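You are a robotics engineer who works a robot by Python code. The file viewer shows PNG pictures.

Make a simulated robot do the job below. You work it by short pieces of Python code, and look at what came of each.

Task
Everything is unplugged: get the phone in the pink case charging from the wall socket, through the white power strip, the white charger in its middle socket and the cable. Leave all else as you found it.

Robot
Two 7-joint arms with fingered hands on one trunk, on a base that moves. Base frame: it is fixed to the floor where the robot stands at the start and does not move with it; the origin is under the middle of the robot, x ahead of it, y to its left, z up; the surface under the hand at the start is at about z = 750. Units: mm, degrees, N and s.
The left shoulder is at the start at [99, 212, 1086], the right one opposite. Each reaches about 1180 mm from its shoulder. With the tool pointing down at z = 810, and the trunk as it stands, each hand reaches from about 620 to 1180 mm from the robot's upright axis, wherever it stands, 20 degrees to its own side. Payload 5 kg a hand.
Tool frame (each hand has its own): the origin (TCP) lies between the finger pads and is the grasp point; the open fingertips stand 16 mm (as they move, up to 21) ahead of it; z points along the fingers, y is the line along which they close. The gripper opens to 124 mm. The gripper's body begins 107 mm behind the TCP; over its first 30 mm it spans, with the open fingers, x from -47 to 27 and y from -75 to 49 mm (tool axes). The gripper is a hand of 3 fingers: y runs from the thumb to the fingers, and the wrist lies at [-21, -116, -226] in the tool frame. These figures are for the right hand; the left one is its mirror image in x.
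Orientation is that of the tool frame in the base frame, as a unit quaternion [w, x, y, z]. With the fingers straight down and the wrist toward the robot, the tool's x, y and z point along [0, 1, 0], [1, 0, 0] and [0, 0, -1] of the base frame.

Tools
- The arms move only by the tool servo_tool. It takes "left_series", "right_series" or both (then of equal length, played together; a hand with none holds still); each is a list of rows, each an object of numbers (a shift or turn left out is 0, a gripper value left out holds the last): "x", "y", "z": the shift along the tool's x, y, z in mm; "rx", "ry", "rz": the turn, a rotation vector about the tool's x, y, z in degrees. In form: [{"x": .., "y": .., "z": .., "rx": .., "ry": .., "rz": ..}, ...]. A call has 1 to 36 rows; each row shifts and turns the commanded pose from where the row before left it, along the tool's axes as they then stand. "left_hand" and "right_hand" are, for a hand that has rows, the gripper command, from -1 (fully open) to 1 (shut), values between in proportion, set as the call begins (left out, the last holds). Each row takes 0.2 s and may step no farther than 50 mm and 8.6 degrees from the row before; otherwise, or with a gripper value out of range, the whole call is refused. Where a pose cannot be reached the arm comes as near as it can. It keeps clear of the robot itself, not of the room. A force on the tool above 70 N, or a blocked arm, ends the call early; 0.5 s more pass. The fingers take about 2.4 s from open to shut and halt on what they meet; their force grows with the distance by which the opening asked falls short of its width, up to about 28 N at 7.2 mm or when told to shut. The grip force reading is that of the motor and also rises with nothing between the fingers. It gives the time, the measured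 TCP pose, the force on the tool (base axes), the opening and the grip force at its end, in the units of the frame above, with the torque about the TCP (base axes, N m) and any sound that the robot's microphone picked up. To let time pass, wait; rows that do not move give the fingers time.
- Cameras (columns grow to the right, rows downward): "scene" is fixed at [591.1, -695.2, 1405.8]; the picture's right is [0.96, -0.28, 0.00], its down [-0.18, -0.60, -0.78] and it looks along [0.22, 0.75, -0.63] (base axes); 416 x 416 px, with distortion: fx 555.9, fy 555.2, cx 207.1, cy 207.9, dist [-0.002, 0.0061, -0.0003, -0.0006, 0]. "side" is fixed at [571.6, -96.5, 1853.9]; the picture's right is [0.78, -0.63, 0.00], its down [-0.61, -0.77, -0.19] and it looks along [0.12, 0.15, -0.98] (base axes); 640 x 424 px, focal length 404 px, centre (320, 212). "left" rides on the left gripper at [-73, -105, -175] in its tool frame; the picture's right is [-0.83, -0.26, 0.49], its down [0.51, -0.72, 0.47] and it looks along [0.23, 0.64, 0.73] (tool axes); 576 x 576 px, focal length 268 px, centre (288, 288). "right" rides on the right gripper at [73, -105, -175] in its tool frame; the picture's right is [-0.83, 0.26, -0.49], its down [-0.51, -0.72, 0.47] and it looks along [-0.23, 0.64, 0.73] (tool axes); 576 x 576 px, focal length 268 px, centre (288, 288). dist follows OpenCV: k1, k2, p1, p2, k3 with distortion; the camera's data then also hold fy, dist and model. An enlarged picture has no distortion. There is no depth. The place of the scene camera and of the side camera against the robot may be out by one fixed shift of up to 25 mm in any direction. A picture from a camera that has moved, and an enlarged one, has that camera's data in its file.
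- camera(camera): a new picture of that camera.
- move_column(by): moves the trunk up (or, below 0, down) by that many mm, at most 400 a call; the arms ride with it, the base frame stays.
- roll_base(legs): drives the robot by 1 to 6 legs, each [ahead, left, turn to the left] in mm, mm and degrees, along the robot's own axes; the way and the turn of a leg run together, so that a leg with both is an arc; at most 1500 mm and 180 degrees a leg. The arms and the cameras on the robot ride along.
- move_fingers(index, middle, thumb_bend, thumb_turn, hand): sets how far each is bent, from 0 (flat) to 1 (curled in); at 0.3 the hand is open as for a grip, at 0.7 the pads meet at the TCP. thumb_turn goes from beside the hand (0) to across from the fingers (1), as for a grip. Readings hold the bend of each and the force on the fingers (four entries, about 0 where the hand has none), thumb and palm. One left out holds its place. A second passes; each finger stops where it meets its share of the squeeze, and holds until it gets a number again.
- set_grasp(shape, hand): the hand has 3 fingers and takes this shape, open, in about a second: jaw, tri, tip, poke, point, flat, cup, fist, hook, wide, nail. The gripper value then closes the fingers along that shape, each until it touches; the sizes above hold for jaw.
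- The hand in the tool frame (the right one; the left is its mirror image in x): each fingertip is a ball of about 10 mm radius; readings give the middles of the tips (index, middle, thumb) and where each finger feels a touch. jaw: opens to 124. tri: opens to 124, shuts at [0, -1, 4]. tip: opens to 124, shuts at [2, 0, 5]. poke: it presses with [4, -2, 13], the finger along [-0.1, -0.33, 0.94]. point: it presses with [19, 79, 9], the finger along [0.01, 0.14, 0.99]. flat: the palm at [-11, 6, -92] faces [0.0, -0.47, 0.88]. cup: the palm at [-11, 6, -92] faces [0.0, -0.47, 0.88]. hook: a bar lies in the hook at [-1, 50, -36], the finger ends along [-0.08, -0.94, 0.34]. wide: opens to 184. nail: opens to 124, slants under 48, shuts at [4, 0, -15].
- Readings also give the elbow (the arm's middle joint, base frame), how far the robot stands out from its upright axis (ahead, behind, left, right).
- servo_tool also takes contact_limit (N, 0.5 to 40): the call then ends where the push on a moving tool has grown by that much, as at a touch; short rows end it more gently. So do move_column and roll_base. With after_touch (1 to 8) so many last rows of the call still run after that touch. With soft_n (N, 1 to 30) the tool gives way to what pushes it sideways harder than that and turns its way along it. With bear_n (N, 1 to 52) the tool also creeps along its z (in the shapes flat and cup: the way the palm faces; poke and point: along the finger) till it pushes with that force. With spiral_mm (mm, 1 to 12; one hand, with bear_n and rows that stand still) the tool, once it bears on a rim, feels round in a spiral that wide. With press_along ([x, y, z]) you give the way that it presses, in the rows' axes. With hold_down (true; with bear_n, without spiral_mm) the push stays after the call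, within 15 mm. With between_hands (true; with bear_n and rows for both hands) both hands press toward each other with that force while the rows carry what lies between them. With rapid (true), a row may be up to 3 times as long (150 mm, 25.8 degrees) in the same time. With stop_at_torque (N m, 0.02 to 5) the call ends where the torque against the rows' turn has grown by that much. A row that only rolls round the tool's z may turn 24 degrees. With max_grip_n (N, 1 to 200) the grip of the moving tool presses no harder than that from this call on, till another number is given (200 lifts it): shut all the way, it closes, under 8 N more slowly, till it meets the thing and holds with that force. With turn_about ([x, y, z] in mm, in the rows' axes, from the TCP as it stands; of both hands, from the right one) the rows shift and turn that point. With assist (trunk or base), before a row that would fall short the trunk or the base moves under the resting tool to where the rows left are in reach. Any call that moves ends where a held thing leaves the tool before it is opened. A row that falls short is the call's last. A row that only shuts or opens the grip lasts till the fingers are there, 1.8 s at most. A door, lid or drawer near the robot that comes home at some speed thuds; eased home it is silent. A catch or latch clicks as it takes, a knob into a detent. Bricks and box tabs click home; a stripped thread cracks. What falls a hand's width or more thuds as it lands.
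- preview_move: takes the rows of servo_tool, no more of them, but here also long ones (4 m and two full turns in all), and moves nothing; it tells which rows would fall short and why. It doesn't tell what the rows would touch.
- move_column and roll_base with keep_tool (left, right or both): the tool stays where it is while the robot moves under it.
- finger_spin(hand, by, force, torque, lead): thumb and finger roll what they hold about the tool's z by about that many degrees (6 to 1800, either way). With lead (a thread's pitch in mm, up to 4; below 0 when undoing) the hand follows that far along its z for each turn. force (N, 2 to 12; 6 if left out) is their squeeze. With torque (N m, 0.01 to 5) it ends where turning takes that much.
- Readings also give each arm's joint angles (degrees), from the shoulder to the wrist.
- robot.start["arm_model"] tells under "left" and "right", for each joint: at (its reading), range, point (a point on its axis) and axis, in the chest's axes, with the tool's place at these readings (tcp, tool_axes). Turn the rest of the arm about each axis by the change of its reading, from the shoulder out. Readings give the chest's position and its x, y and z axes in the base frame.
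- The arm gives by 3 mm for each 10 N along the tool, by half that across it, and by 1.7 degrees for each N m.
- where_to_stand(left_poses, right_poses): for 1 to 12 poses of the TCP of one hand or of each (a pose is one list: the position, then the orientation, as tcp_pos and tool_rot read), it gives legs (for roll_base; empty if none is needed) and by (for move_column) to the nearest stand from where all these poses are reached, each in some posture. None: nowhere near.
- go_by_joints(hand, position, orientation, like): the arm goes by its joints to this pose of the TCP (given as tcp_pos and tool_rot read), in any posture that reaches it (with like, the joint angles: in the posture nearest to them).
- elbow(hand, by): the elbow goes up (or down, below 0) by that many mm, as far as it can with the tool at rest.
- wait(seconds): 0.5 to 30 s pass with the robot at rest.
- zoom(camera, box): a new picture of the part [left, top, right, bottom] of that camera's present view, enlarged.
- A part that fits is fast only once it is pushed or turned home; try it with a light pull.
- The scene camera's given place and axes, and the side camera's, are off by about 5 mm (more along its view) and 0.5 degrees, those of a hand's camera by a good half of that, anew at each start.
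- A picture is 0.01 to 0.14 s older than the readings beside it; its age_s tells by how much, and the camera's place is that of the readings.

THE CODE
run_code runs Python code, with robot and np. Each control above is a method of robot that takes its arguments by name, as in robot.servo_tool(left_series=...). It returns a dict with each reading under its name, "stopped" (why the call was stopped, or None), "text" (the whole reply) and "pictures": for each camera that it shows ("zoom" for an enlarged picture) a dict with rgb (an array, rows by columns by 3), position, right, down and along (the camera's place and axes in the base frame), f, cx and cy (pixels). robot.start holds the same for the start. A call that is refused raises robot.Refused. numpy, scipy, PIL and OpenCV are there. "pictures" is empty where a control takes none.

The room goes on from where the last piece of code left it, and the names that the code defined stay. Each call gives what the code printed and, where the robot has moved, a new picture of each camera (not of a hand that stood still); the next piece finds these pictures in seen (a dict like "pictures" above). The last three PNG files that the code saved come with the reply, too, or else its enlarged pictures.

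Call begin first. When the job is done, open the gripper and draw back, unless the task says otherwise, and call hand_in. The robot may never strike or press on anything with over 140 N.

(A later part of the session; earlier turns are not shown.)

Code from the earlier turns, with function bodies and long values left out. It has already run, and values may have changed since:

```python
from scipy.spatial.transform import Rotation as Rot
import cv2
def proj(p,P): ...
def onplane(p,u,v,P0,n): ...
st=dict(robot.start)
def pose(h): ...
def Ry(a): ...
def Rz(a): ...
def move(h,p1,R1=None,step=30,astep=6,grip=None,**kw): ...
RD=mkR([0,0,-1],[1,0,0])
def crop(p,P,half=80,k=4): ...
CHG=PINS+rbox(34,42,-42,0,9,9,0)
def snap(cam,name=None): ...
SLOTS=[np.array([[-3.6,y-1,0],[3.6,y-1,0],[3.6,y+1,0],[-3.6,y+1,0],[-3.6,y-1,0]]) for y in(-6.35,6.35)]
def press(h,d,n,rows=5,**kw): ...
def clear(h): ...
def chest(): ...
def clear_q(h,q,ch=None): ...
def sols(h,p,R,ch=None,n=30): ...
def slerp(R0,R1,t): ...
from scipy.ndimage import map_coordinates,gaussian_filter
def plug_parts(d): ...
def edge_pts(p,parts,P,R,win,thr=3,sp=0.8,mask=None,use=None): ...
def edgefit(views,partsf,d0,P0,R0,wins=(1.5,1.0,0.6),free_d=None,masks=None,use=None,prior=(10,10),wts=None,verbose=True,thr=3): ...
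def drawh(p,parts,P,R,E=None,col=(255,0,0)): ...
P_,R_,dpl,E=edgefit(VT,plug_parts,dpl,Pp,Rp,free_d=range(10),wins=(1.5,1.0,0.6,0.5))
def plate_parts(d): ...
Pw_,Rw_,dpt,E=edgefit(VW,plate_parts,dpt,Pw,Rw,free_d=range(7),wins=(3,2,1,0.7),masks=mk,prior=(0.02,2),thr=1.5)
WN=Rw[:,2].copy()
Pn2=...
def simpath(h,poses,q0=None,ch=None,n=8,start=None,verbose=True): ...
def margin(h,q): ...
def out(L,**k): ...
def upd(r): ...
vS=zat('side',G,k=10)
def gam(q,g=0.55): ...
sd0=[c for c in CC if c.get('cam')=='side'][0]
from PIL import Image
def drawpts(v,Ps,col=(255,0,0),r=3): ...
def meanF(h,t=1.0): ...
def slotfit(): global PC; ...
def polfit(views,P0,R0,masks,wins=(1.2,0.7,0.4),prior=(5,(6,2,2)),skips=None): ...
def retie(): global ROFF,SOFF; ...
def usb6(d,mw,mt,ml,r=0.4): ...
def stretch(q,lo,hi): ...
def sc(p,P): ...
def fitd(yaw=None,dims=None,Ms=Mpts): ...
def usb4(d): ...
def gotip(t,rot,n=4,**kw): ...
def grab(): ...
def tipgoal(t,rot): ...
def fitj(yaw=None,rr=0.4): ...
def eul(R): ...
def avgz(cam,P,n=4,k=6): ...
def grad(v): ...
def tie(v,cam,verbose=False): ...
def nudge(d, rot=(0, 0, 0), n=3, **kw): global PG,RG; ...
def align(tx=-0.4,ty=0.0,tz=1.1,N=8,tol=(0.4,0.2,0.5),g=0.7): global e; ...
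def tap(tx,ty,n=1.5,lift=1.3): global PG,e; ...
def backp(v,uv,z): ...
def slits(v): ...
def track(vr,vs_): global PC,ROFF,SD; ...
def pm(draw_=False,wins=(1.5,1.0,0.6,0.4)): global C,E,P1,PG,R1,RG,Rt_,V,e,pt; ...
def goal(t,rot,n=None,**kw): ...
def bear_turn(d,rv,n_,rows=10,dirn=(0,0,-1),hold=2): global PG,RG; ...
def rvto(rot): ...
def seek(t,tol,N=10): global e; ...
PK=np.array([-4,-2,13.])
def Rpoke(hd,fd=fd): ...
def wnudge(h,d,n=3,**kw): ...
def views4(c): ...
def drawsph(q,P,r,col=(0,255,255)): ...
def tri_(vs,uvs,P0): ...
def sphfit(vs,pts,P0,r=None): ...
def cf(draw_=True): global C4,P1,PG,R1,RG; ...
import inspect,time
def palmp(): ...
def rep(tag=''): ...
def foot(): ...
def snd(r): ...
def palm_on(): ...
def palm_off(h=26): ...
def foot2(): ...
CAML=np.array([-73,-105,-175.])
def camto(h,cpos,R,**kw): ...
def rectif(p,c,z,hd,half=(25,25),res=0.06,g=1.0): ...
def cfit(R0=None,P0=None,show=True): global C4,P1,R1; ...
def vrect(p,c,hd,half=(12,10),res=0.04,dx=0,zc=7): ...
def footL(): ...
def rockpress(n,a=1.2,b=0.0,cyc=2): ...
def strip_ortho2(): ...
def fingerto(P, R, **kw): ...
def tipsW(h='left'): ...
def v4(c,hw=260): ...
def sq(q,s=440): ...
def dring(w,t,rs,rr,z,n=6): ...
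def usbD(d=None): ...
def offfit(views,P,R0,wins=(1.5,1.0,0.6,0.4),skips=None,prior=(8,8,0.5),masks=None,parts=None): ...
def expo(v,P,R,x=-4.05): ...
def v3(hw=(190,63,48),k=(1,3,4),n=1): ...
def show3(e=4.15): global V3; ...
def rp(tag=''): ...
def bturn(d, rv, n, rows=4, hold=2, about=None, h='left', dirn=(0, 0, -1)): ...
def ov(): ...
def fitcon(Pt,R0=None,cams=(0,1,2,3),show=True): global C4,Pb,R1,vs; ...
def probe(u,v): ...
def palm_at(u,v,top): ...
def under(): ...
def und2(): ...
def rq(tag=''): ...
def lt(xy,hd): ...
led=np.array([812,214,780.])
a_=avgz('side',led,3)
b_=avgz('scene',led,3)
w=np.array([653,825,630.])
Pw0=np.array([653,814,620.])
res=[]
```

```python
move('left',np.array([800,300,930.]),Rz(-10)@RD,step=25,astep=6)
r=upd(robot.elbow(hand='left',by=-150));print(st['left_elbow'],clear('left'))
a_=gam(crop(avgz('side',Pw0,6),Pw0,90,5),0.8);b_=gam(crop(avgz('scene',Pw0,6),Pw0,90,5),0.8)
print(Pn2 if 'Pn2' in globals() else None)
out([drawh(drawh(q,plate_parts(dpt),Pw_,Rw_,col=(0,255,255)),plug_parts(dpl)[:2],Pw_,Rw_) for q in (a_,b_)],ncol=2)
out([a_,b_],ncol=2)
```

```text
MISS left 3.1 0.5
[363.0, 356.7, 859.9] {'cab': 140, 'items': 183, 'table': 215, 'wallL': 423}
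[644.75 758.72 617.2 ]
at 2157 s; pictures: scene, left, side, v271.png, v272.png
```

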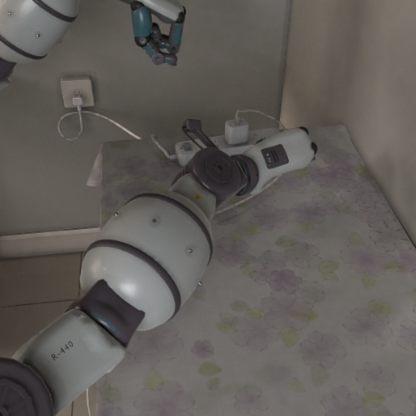

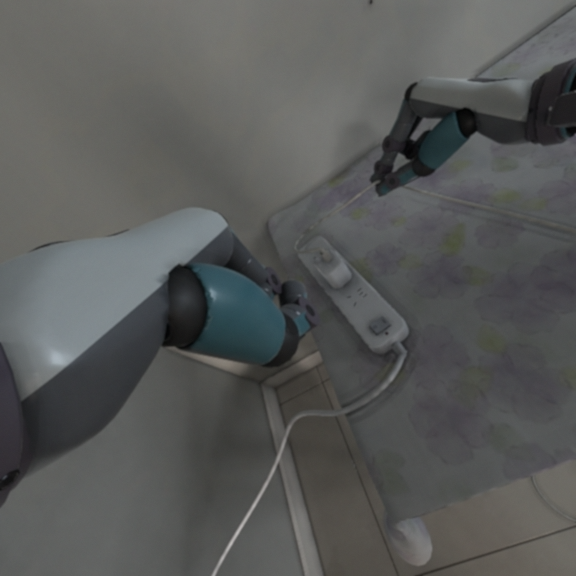

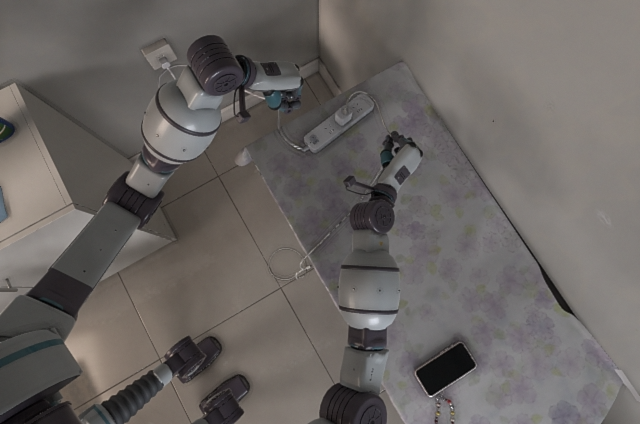

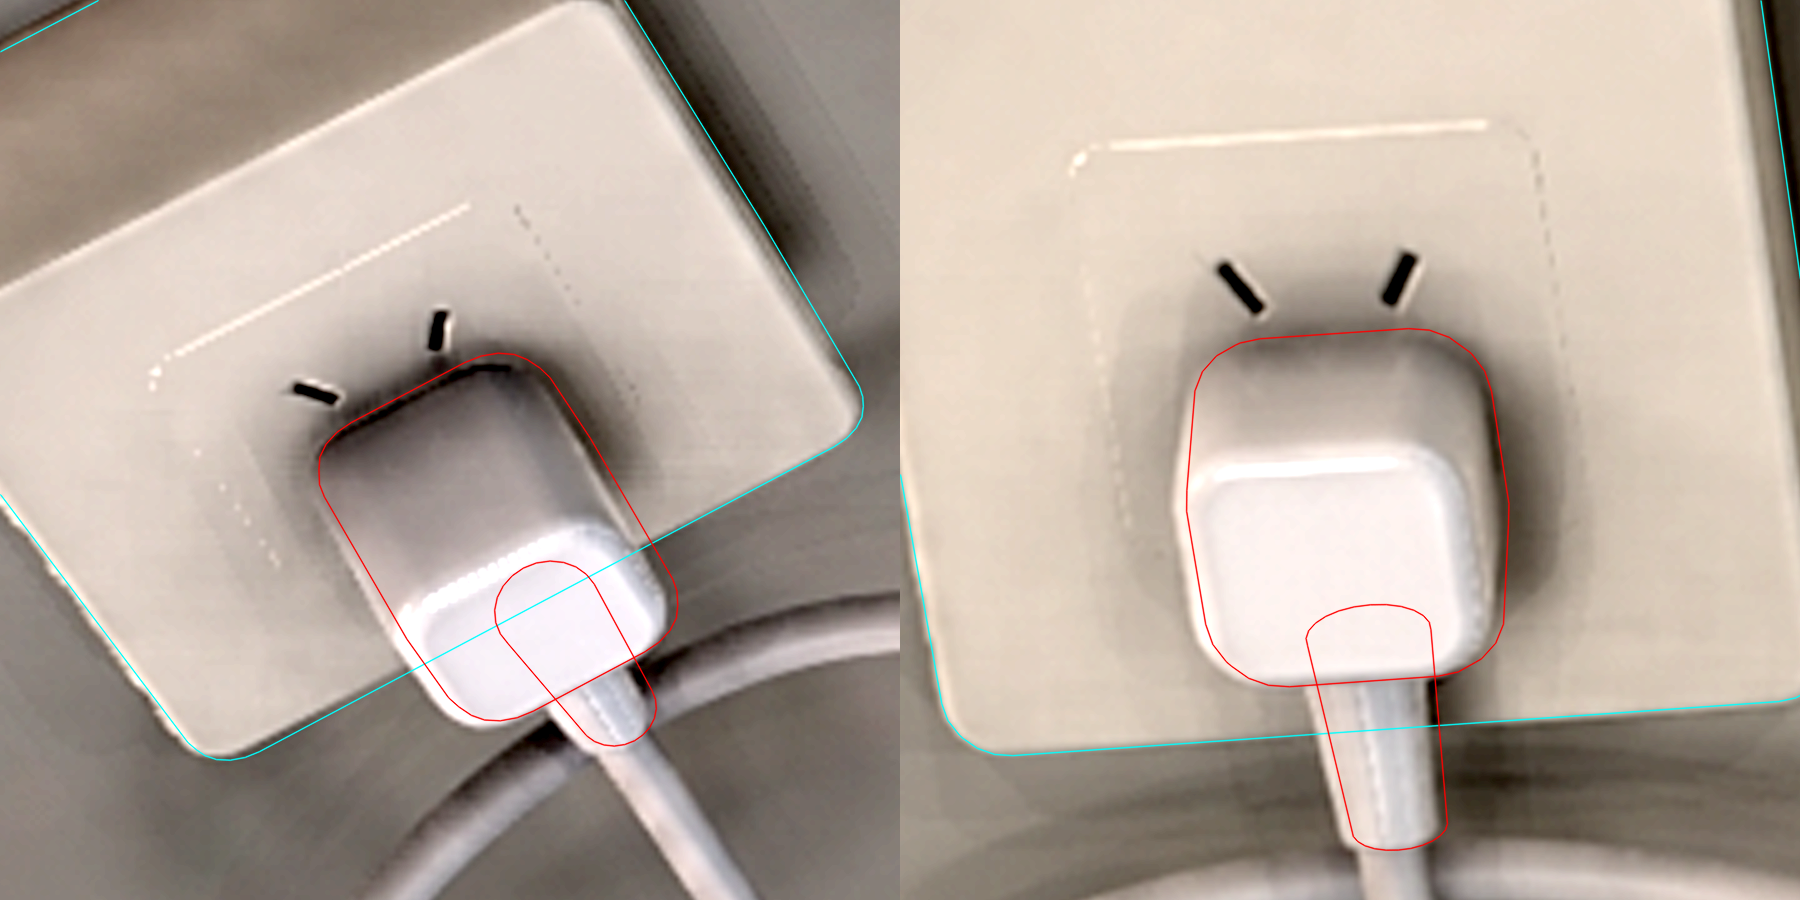

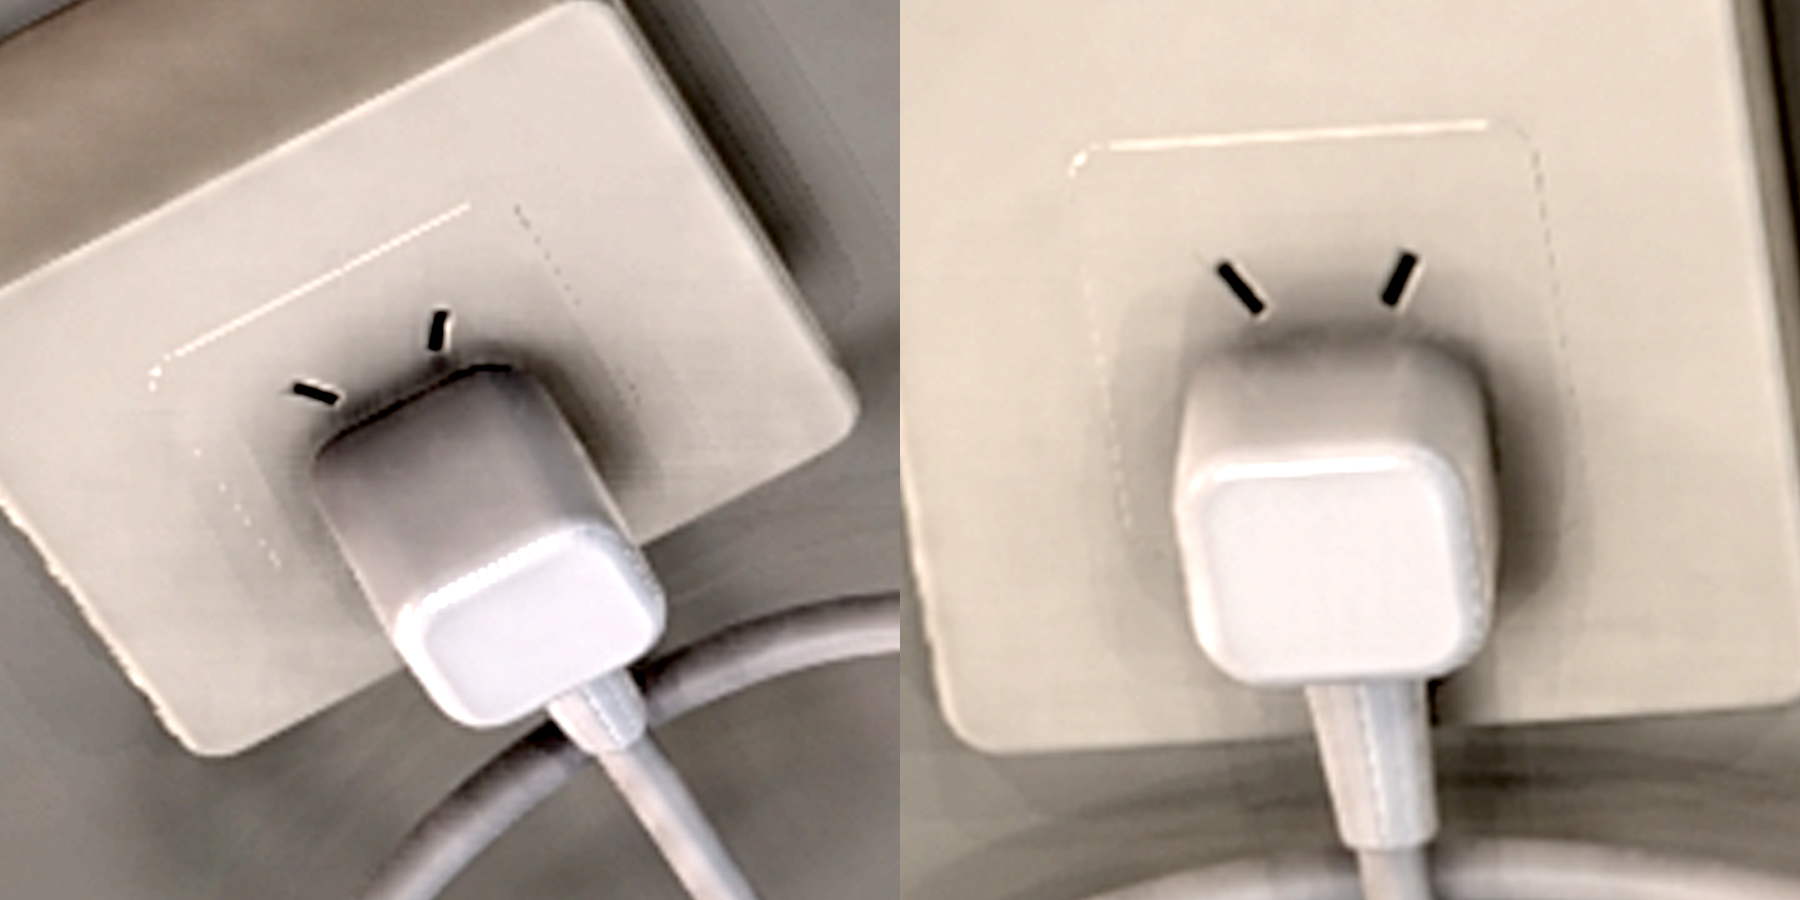

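```python
PLUGB=Pw0-25.6*WN   # back face of the plug
def Rfing(dirn,roll,fd=fd):
    b=np.array(dirn,float);b/=np.linalg.norm(b)
    R=Rpoke(np.degrees(np.arctan2(b[1],b[0])))   # finger down, heading along dirn
    a=np.array([0,0,-1.]);ax=np.cross(a,b);R=Rot.from_rotvec(ax/np.linalg.norm(ax)*np.arccos(a@b)).as_matrix()@R
    return Rot.from_rotvec(b*np.radians(roll)).as_matrix()@R
c_,CA_=chest()
for dz in (0,-150):
  for roll in (0,45,90,135,180,-135,-90,-45):
    for yaw,dn in ((0,0),(-15,0.25)):
        d=Rz(yaw)@WN+[0,0,-dn];R_=Rfing(d,roll);p_=PLUGB-R_@PK
        S_=[(margin('left',q),q) for q in sols('left',p_,R_,(c_+[0,0,dz],CA_),n=6)]
        S_=[(round(m),np.round(q),clear_q('left',q,(c_+[0,0,dz],CA_))[0]) for m,q in S_]
        S_=[s for s in S_ if min(s[2].values())>15 and s[0]>8]
        if S_: print(dz,roll,yaw,max(S_,key=lambda s:s[0]))
```

```text
0 90 -15 (10, array([  63.,   16.,   80.,   66.,   52.,  -68., -162.]), {'cab': 66, 'items': 136, 'table': 271, 'wallL': 114})
0 135 0 (45, array([  94.,   77., -102.,   75.,   13.,  -27.,  -11.]), {'cab': 108, 'items': 16, 'table': 284, 'wallL': 175})
0 135 -15 (21, array([-45., 108.,  21.,  70.,  47.,   6., -31.]), {'cab': 142, 'items': 99, 'table': 371, 'wallL': 109})
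0 180 0 (46, array([ 76.,  60., -59.,  57.,  41., -69., -86.]), {'cab': 110, 'items': 38, 'table': 227, 'wallL': 176})
0 180 -15 (57, array([  95.,   68.,  -90.,   59.,   72.,  -57., -106.]), {'cab': 178, 'items': 44, 'table': 291, 'wallL': 115})
0 -135 -15 (30, array([  99.,   45., -113.,   32.,   70.,  -79., -126.]), {'cab': 206, 'items': 163, 'table': 162, 'wallL': 151})
-150 0 0 (25, array([  58.,   31.,   15.,   30., -139.,  -87.,  144.]), {'cab': 74, 'items': 123, 'table': 216, 'wallL': 175})
-150 135 -15 (29, array([ -8., 118., -17.,  81.,  43.,   8., -17.]), {'cab': 140, 'items': 66, 'table': 369, 'wallL': 109})
-150 180 -15 (33, array([ -30.,  114.,   24.,   70.,   95.,  -52., -105.]), {'cab': 192, 'items': 45, 'table': 292, 'wallL': 115})
-150 -135 0 (14, array([  97.,   47.,  -75.,   34.,   34., -101., -119.]), {'cab': 112, 'items': 151, 'table': 139, 'wallL': 175})
-150 -135 -15 (17, array([ 103.,   59.,  -90.,   54.,   50.,  -98., -128.]), {'cab': 83, 'items': 84, 'table': 183, 'wallL': 151})
-150 -45 -15 (13, array([ 58.,  32.,  -1.,  44., -89., -91., 159.]), {'cab': 70, 'items': 120, 'table': 148, 'wallL': 223})
at 2157 s; pictures: none, as the robot has not moved
```

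```python
r=upd(robot.set_grasp(shape='poke',hand='left'))
r=upd(robot.elbow(hand='left',by=130))
Rw1=Rfing(Rz(-8)@WN+[0,0,-0.15],180)
pw=PLUGB-Rw1@PK
p0,R0=pose('left')
way=[(np.array([700,450,880.]),slerp(R0,Rw1,0.5)),(pw-120*WN+[0,0,90],Rw1),(pw-40*WN,Rw1),(pw,Rw1)]
q=simpath('left',way)
if q is not None:
    for p_,R_ in way[:2]:
        move('left',p_,R_,step=25,astep=5);print(clear('left'),st['left_joint angles'])
    move('left',way[2][0],Rw1,step=10,contact_limit=3);print(clear('left'))
    T=tipsW();print(T[0]-PLUGB)
    out([gam(drawsph(drawpts(avgz(cam,PLUGB,2,k=k),[PLUGB]),T[0],9.5),0.7) for cam,k in (('side',5),('scene',5),('left',3))],ncol=3)
```

```text
[700. 450. 880.] [ 86.  65. -43.  94.  69. -92. -36.] {'cab': 151, 'items': 44, 'table': 300, 'wallL': 288} [ 268.  534. 1037.]
[636. 657. 714.] [ 76.  71. -58.  85.  52. -80. -84.] {'cab': 165, 'items': -1, 'table': 211, 'wallL': 258} [ 212.  554. 1032.]
[646. 736. 624.] [ 74.  65. -59.  66.  51. -68. -93.] {'cab': 125, 'items': -1, 'table': 211, 'wallL': 182} [239. 532. 992.]
[652. 776. 624.] [ 76.  63. -58.  58.  52. -65. -99.] {'cab': 125, 'items': 10, 'table': 242, 'wallL': 142} [252. 525. 988.]
{'cab': 174, 'items': 41, 'table': 301, 'wallL': 289} [84.8, 64.7, -41.5, 94.2, 68.3, -92.4, -36.4]
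{'cab': 164, 'items': -2, 'table': 212, 'wallL': 257} [74.9, 71.0, -56.0, 85.1, 51.3, -80.5, -84.0]
{'cab': 124, 'items': 8, 'table': 236, 'wallL': 182}
[ -5.73 -48.61   1.21]
at 2171 s; pictures: scene, left, side, v273.png
```

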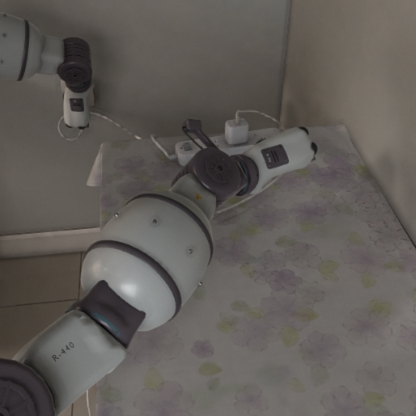

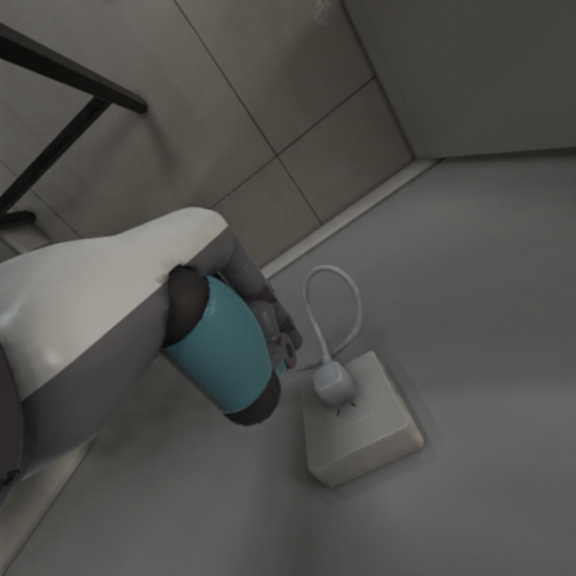

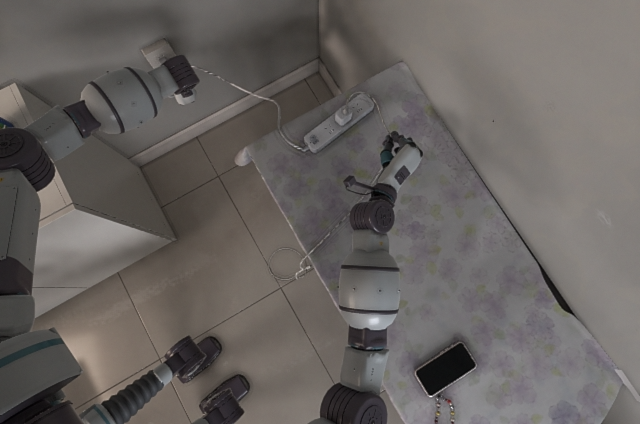

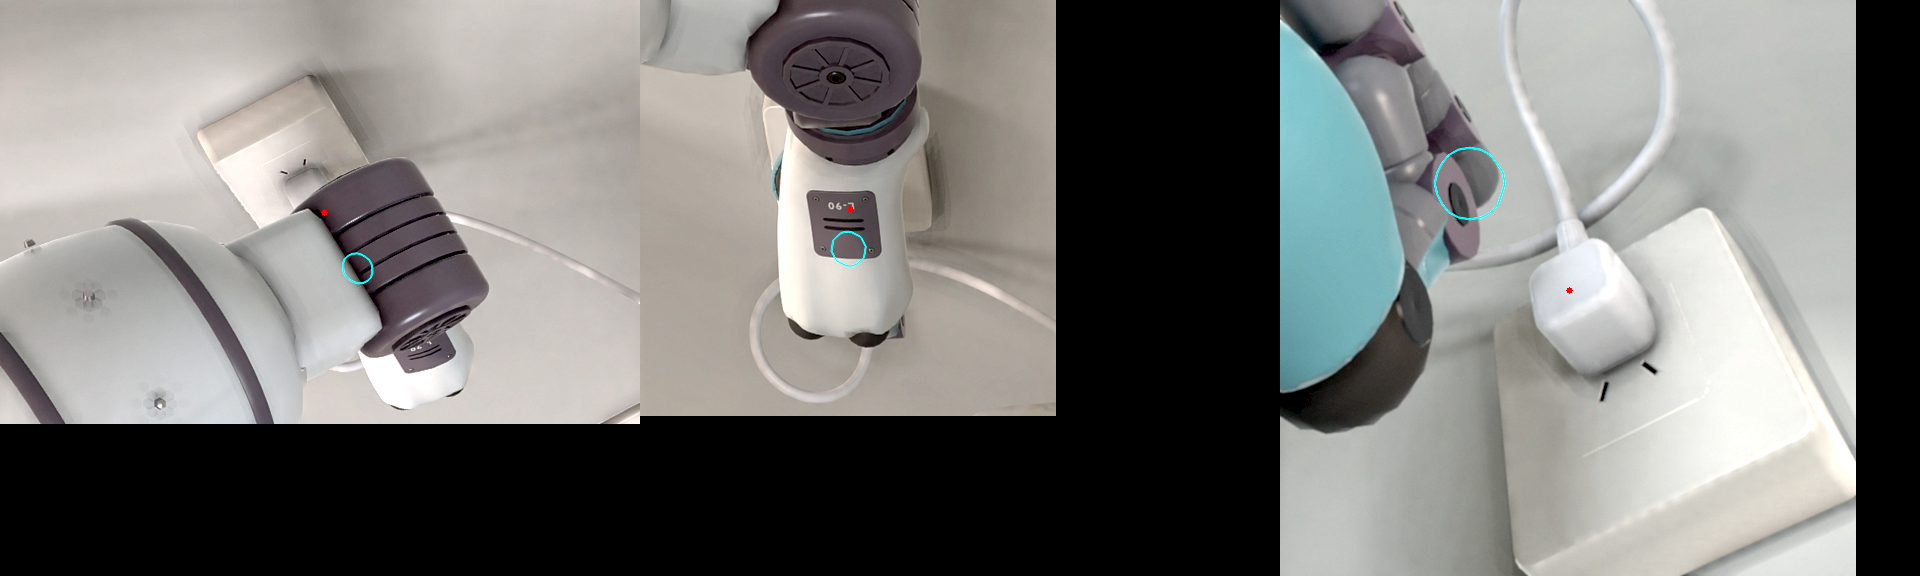

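```python
F0=meanF('left',0.8)
wnudge('left',WN*33,11,contact_limit=2)
def pv(): return gam(crop(avgz('left',Pw0+[0,0,8],2),Pw0+[0,0,8],200,2),0.8)
press('left',WN,3,rows=8);print((tipsW()[0]-PLUGB)@Rw_,np.array(st['left_mean force'])-F0)
a_=pv()
for n in (12,25,38):
    r=press('left',WN,n,rows=7);print(n,((tipsW()[0]-PLUGB)@Rw_).round(1),((np.array(st['left_mean force'])-F0)@Rw_).round(1),st['left_finger forces'][0])
press('left',WN,3,rows=9);print((tipsW()[0]-PLUGB)@Rw_)
b_=pv()
out([a_,b_],ncol=2)
out([avgz('side',np.array([822,226,780.]),3)])
```

```text
[ 2.41  1.68 -9.06] [ 0.2  -1.04  0.05]
12 [ 1.2  0.9 -7.6] [  0.7  -0.9 -10.4] 11.2
25 [ 0.3  2.6 -6.6] [  0.7  -3.4 -23. ] 24.6
38 [ 1.8  1.2 -6.3] [  3.3  -6.7 -36.2] 36.7
[-0.65  0.06 -6.56]
at 2183 s; pictures: scene, left, side, v274.png, v275.png
```

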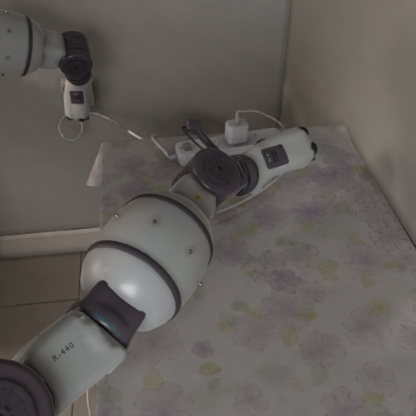

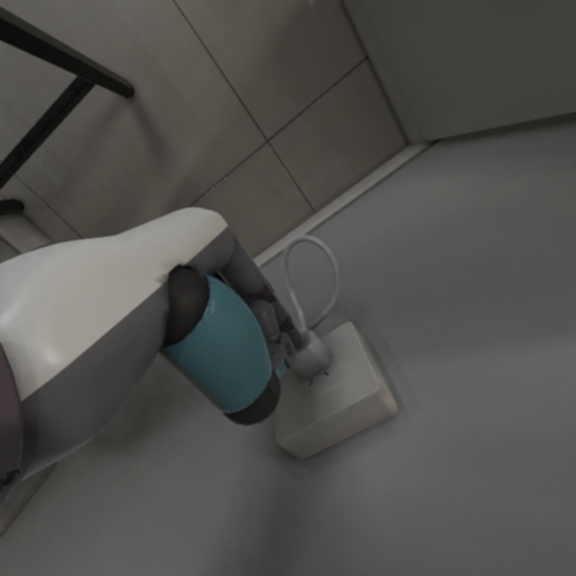

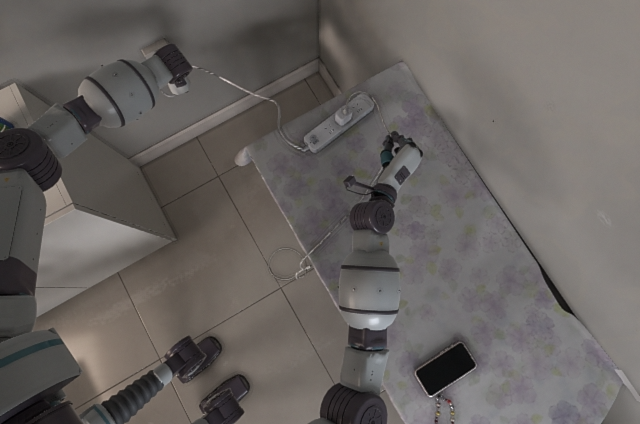

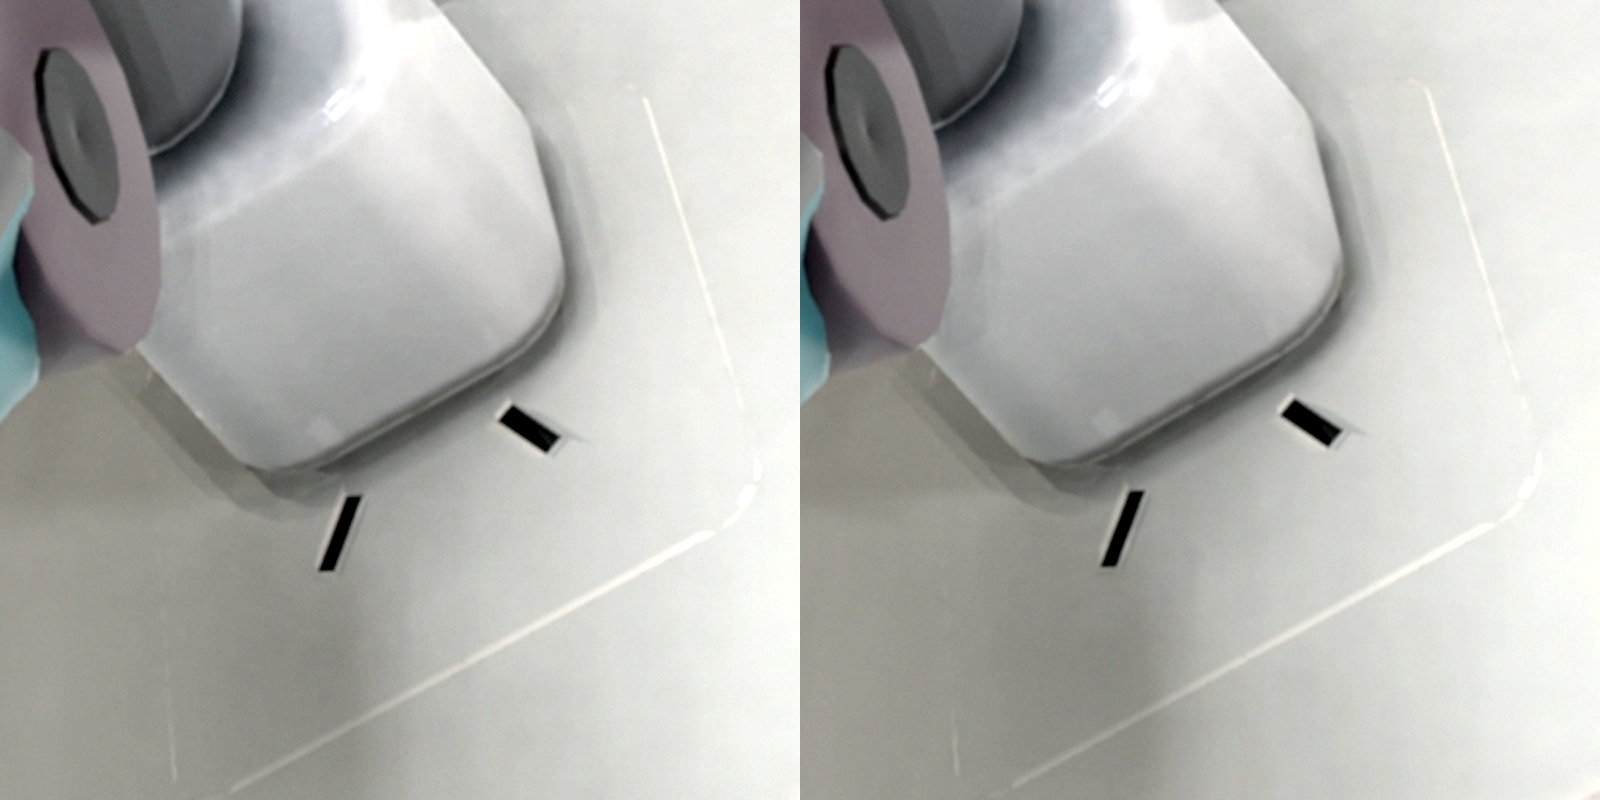

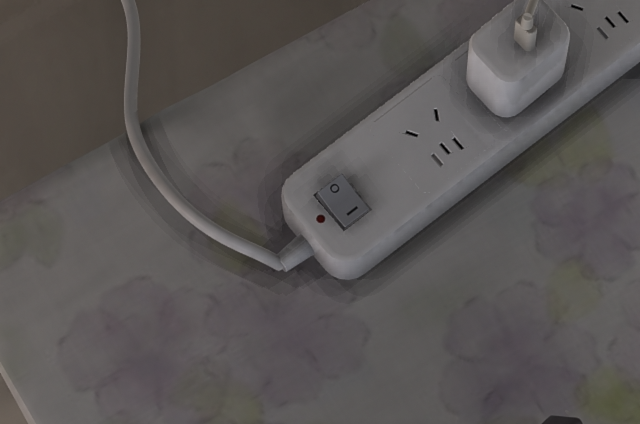

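```python
wnudge('left',-WN*10,4);wnudge('left',-WN*60,4)
def ledcol(v,P):
    u,vv=proj(v,np.array(P,float));im=np.asarray(v['rgb']).astype(float);s=sc(v,np.array(P,float))
    h=int(8*s);sub=im[int(vv)-h:int(vv)+h,int(u)-h:int(u)+h];red=gaussian_filter(sub[...,0]-sub[...,1],0.5*s);j=np.unravel_index(red.argmax(),red.shape);k=max(1,int(0.8*s))
    return sub[j[0]-k:j[0]+k+1,j[1]-k:j[1]+k+1].mean((0,1)).round(),np.median(sub.reshape(-1,3),0),round(s,1)
print(ledcol(sd0,(820,142,780)),ledcol(avgz('side',np.array([822,226,780.]),3),(821,226,780)))
z0=robot.start['pictures'] if 'pictures' in robot.start else None
print(z0.keys())
Image.fromarray(np.hstack([cv2.resize(np.asarray(z0['side']['rgb']),None,fx=1.4,fy=1.4),cv2.resize(np.asarray(snap('side')['rgb']),None,fx=1.4,fy=1.4)])).save('r1.png')
```

```text
(array([79., 72., 75.]), array([120. , 118. , 120.5]), np.float64(0.7)) (array([50., 13., 11.]), array([106., 103., 105.]), np.float64(2.1))
dict_keys(['scene', 'right', 'left', 'side'])
at 2186 s; pictures: scene, left, side, r1.png
```

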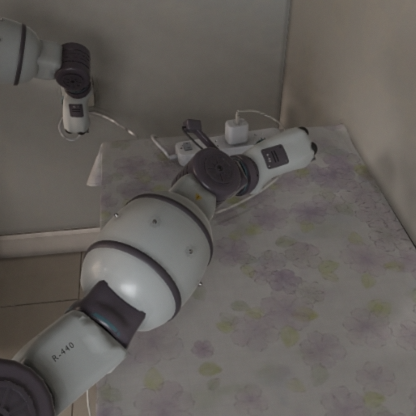

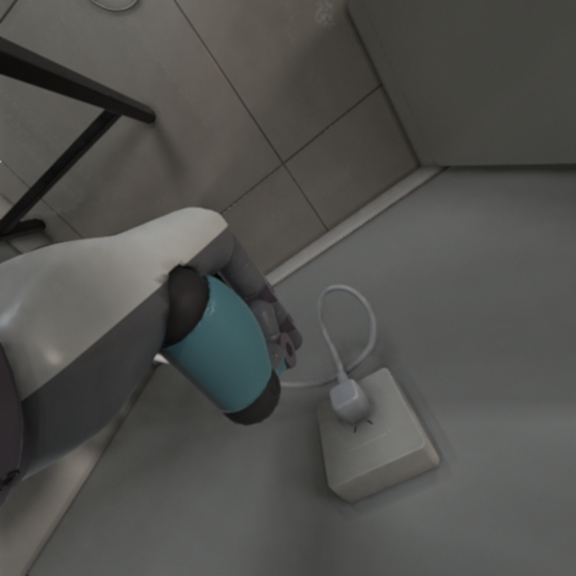

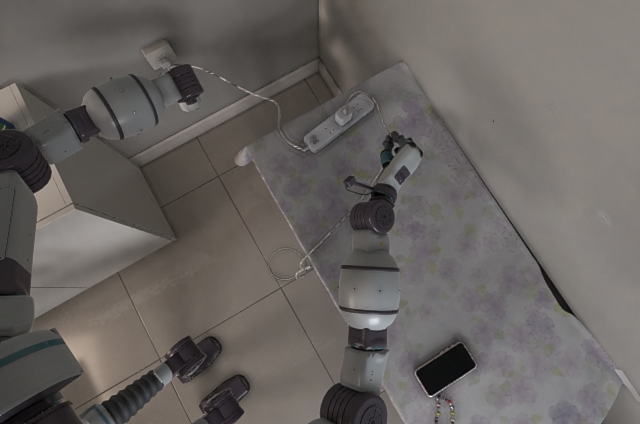

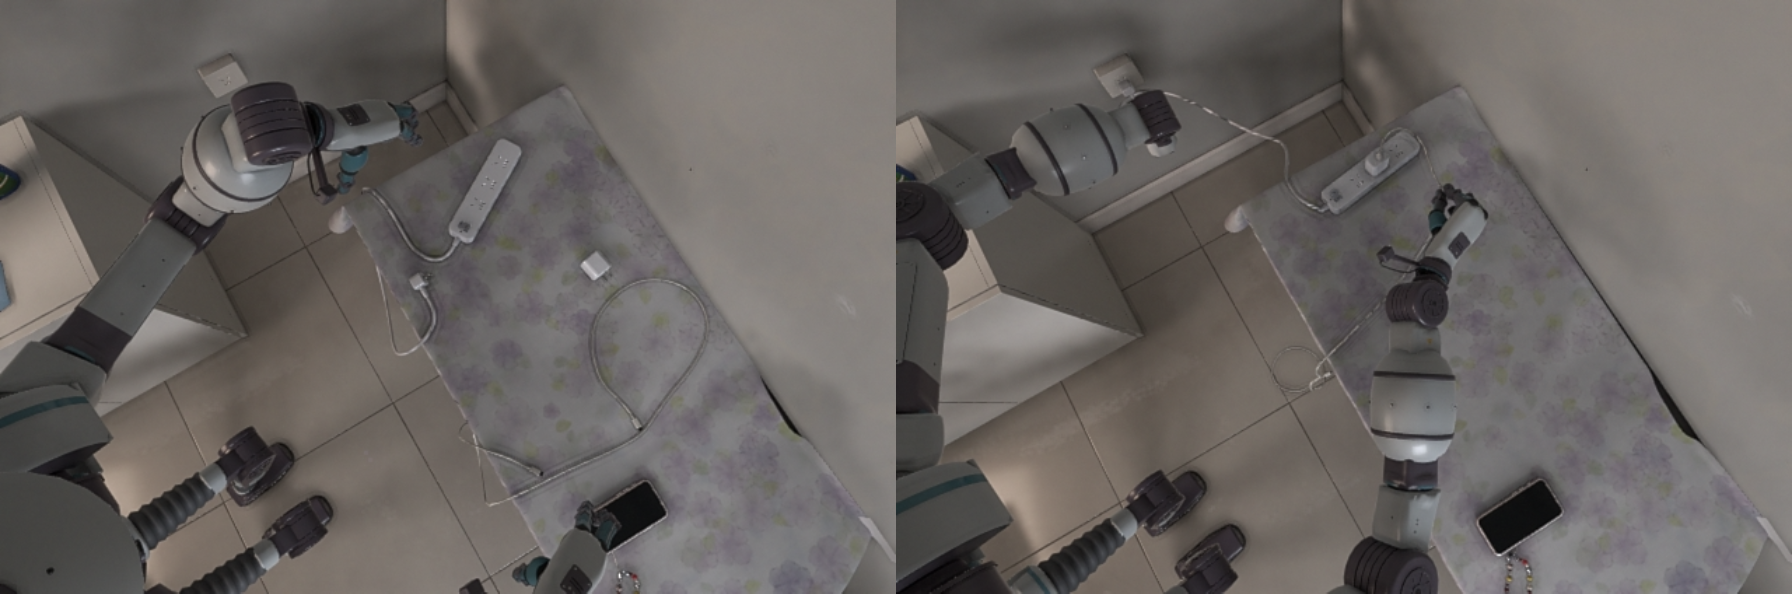

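```python
print(SLOTS, CHG if np.size(CHG)<30 else np.shape(CHG))
vw=[a_,b_]
def darkc(v,uv,r):
    G=np.asarray(v['rgb']).astype(float).mean(2);u,w=map(int,uv);sub=G[w-r:w+r,u-r:u+r];th=(sub.min()+np.median(sub))/2
    m=np.clip(th-sub,0,None)>0;Y,X=np.nonzero(m);return np.array([u-r+X.mean()+0.5,w-r+Y.mean()+0.5])
vL=b_;vL2=gam(crop(avgz('left',Pw0+[0,0,8],2),Pw0+[0,0,8],200,2),0.8)
move('left',pw-120*WN+[60,0,110],Rw1,step=20)
print(clear('left'))
vS=gam(crop(avgz('side',Pw0,8),Pw0,90,5),0.8);vC=gam(crop(avgz('scene',Pw0,8),Pw0,90,5),0.8)
out([vL2,vS,vC],ncol=2)
```

```text
Traceback (most recent call last):
  File "code423", line 1, in <module>
    print(SLOTS, CHG if np.size(CHG)<30 else np.shape(CHG))
                        ~~~~~~~^^^^^
ValueError: setting an array element with a sequence. The requested array has an inhomogeneous shape after 1 dimensions. The detected shape was (30,) + inhomogeneous part.
at 2186 s; pictures: none, as the robot has not moved
```

```python
print(SLOTS)
def darkc(v,uv,r):
    G=np.asarray(v['rgb']).astype(float).mean(2);u,w=map(int,uv);sub=G[w-r:w+r,u-r:u+r];th=(sub.min()+np.median(sub))/2
    m=np.clip(th-sub,0,None)>0;Y,X=np.nonzero(m);return np.array([u-r+X.mean()+0.5,w-r+Y.mean()+0.5])
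vL=b_;vL2=gam(crop(avgz('left',Pw0+[0,0,8],2),Pw0+[0,0,8],200,2),0.8)
p0,R0=pose('left')
simpath('left',[(np.array([700,520,800.]),slerp(R0,Rz(-10)@RD,0.4)),(np.array([800,330,900.]),Rz(-10)@RD)])
move('left',np.array([700,520,800.]),slerp(R0,Rz(-10)@RD,0.4),step=20,astep=5);print(clear('left'))
move('left',np.array([780,280,900.]),Rz(-10)@RD,step=20,astep=5);r=upd(robot.elbow(hand='left',by=-120));print(clear('left'))
vS=gam(crop(avgz('side',Pw0,8),Pw0,90,5),0.8);vC=gam(crop(avgz('scene',Pw0,8),Pw0,90,5),0.8)
out([vL2,vS,vC],ncol=2)
```

```text
[array([[-3.6 , -7.35,  0.  ],
       [ 3.6 , -7.35,  0.  ],
       [ 3.6 , -5.35,  0.  ],
       [-3.6 , -5.35,  0.  ],
       [-3.6 , -7.35,  0.  ]]), array([[-3.6 ,  5.35,  0.  ],
       [ 3.6 ,  5.35,  0.  ],
       [ 3.6 ,  7.35,  0.  ],
       [-3.6 ,  7.35,  0.  ],
       [-3.6 ,  5.35,  0.  ]])]
[700. 520. 800.] [ 81.  65. -44.  87.  64. -87. -51.] {'cab': 128, 'items': 1, 'table': 209, 'wallL': 228} [ 258.  535. 1016.]
[800. 330. 900.] [ 79.  57. -31.  96.  60. -75.  13.] {'cab': 127, 'items': 34, 'table': 249, 'wallL': 290} [293. 504. 978.]
{'cab': 152, 'items': 31, 'table': 248, 'wallL': 286}
{'cab': 93, 'items': 143, 'table': 216, 'wallL': 424}
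at 2194 s; pictures: scene, left, side, v276.png
```

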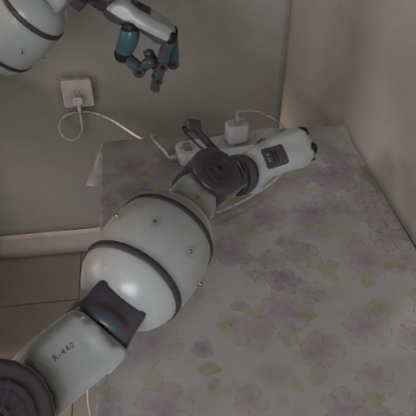

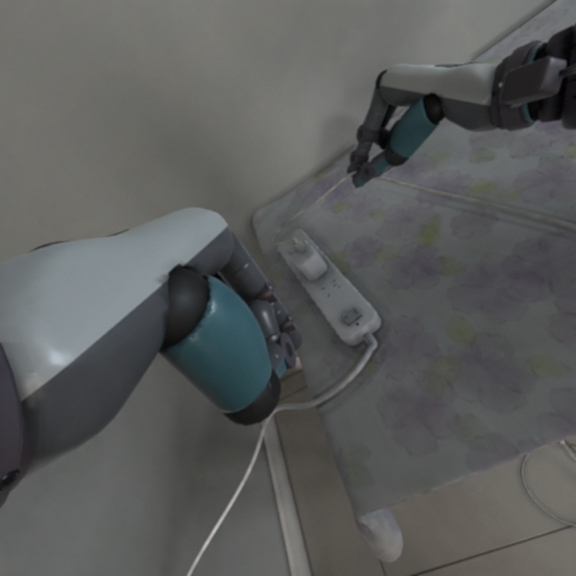

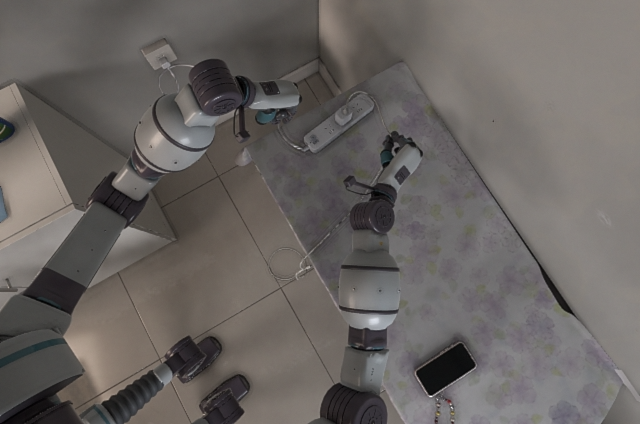

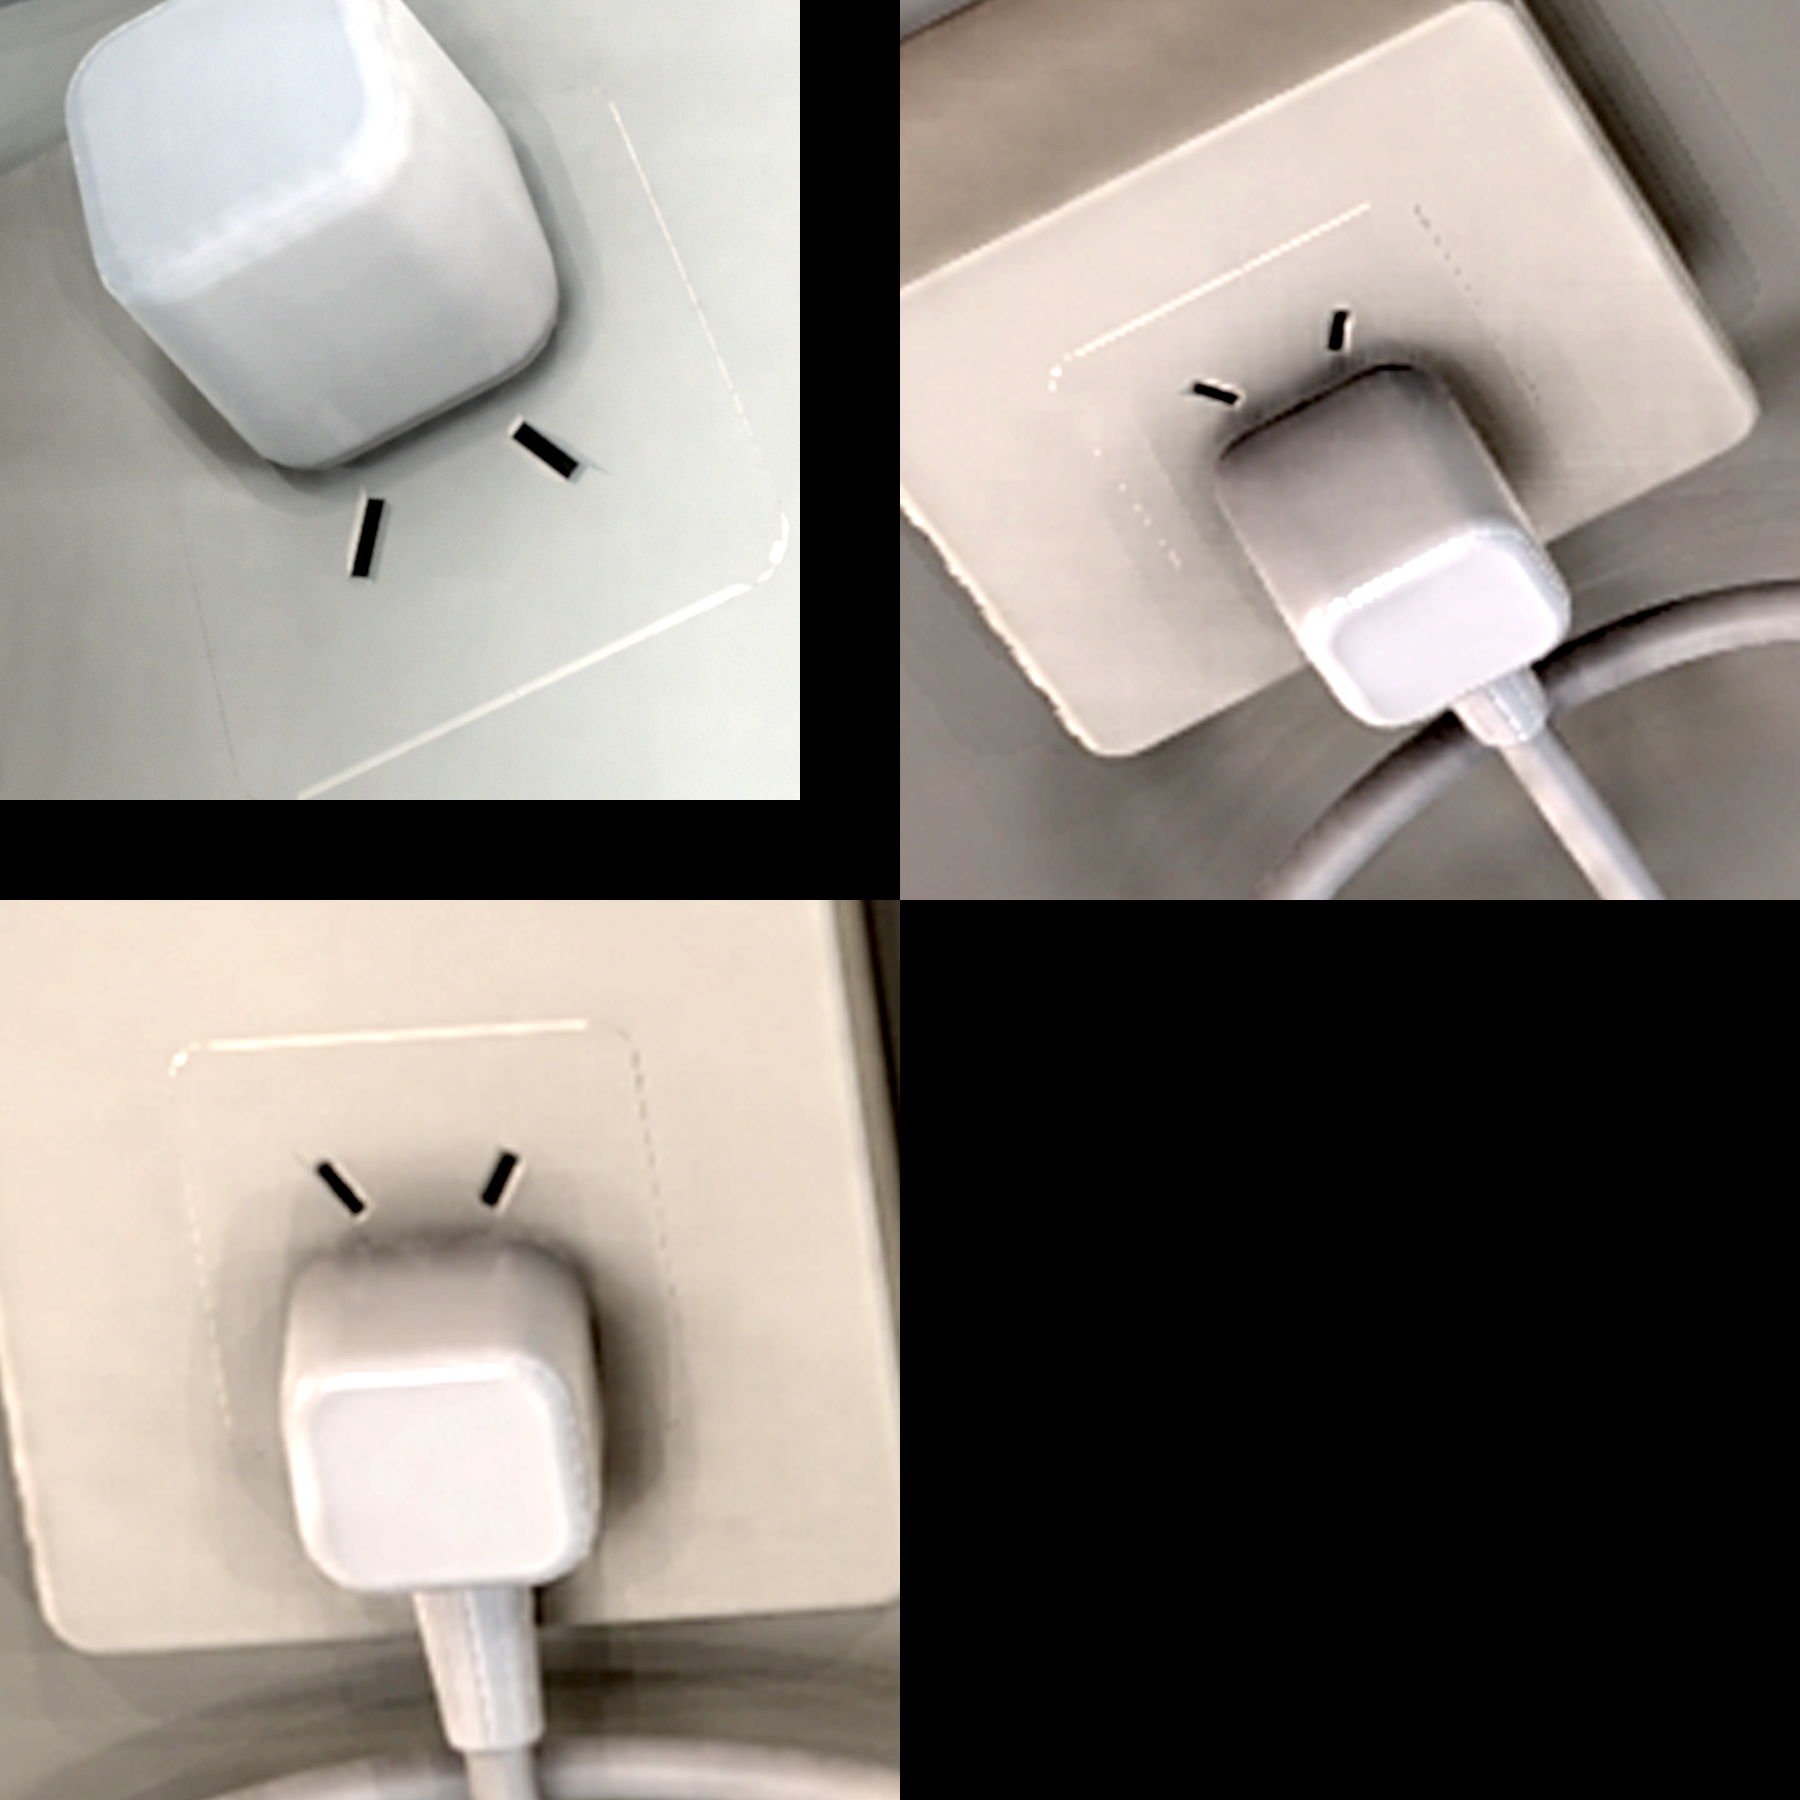

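```python
S0=Pw_+17*Rw_[:,0]
VV=[]
for v,uvs,r in [(vL2,[(368,538),(545,450)],50),(vS,[(1215-900,392),(1338-900,330)],32),(vC,[(340,1188-900),(499,1178-900)],40),(vL,[(1122-800,528),(1311-800,422)],50)]:
    cs=[darkc(v,u,r) for u in uvs];P2=[onplane(v,c[0],c[1],S0,WN) if 0 else None for c in cs]
    m=np.mean(cs,0);o=m-proj(v,S0);q={k:x for k,x in v.items() if not k.startswith('_')};q['cx']+=o[0];q['cy']+=o[1];VV.append(q);print((o/sc(v,S0)).round(2))
Pf_,Rf_,df_,E=edgefit(VV[:3],lambda d:plug_parts(d)[:1],dpl,Pw_,Rw_,wins=(1.5,1.0,0.6,0.4)) if 0 else (None,)*4
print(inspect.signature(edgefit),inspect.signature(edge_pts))
Pf_,Rf_,df_,E=edgefit(VV[:3],Pw_,Rw_,lambda d:plug_parts(d)[:1],dpl) if 0 else (None,)*4
out([drawh(q,plug_parts(dpl)[:2],Pw_,Rw_) for q in VV],ncol=2)
```

```text
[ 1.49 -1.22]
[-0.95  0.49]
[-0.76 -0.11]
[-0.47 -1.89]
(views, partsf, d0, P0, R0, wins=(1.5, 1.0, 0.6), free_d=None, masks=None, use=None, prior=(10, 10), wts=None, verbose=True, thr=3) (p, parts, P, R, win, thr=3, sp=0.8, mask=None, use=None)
at 2194 s; pictures: v277.png
```

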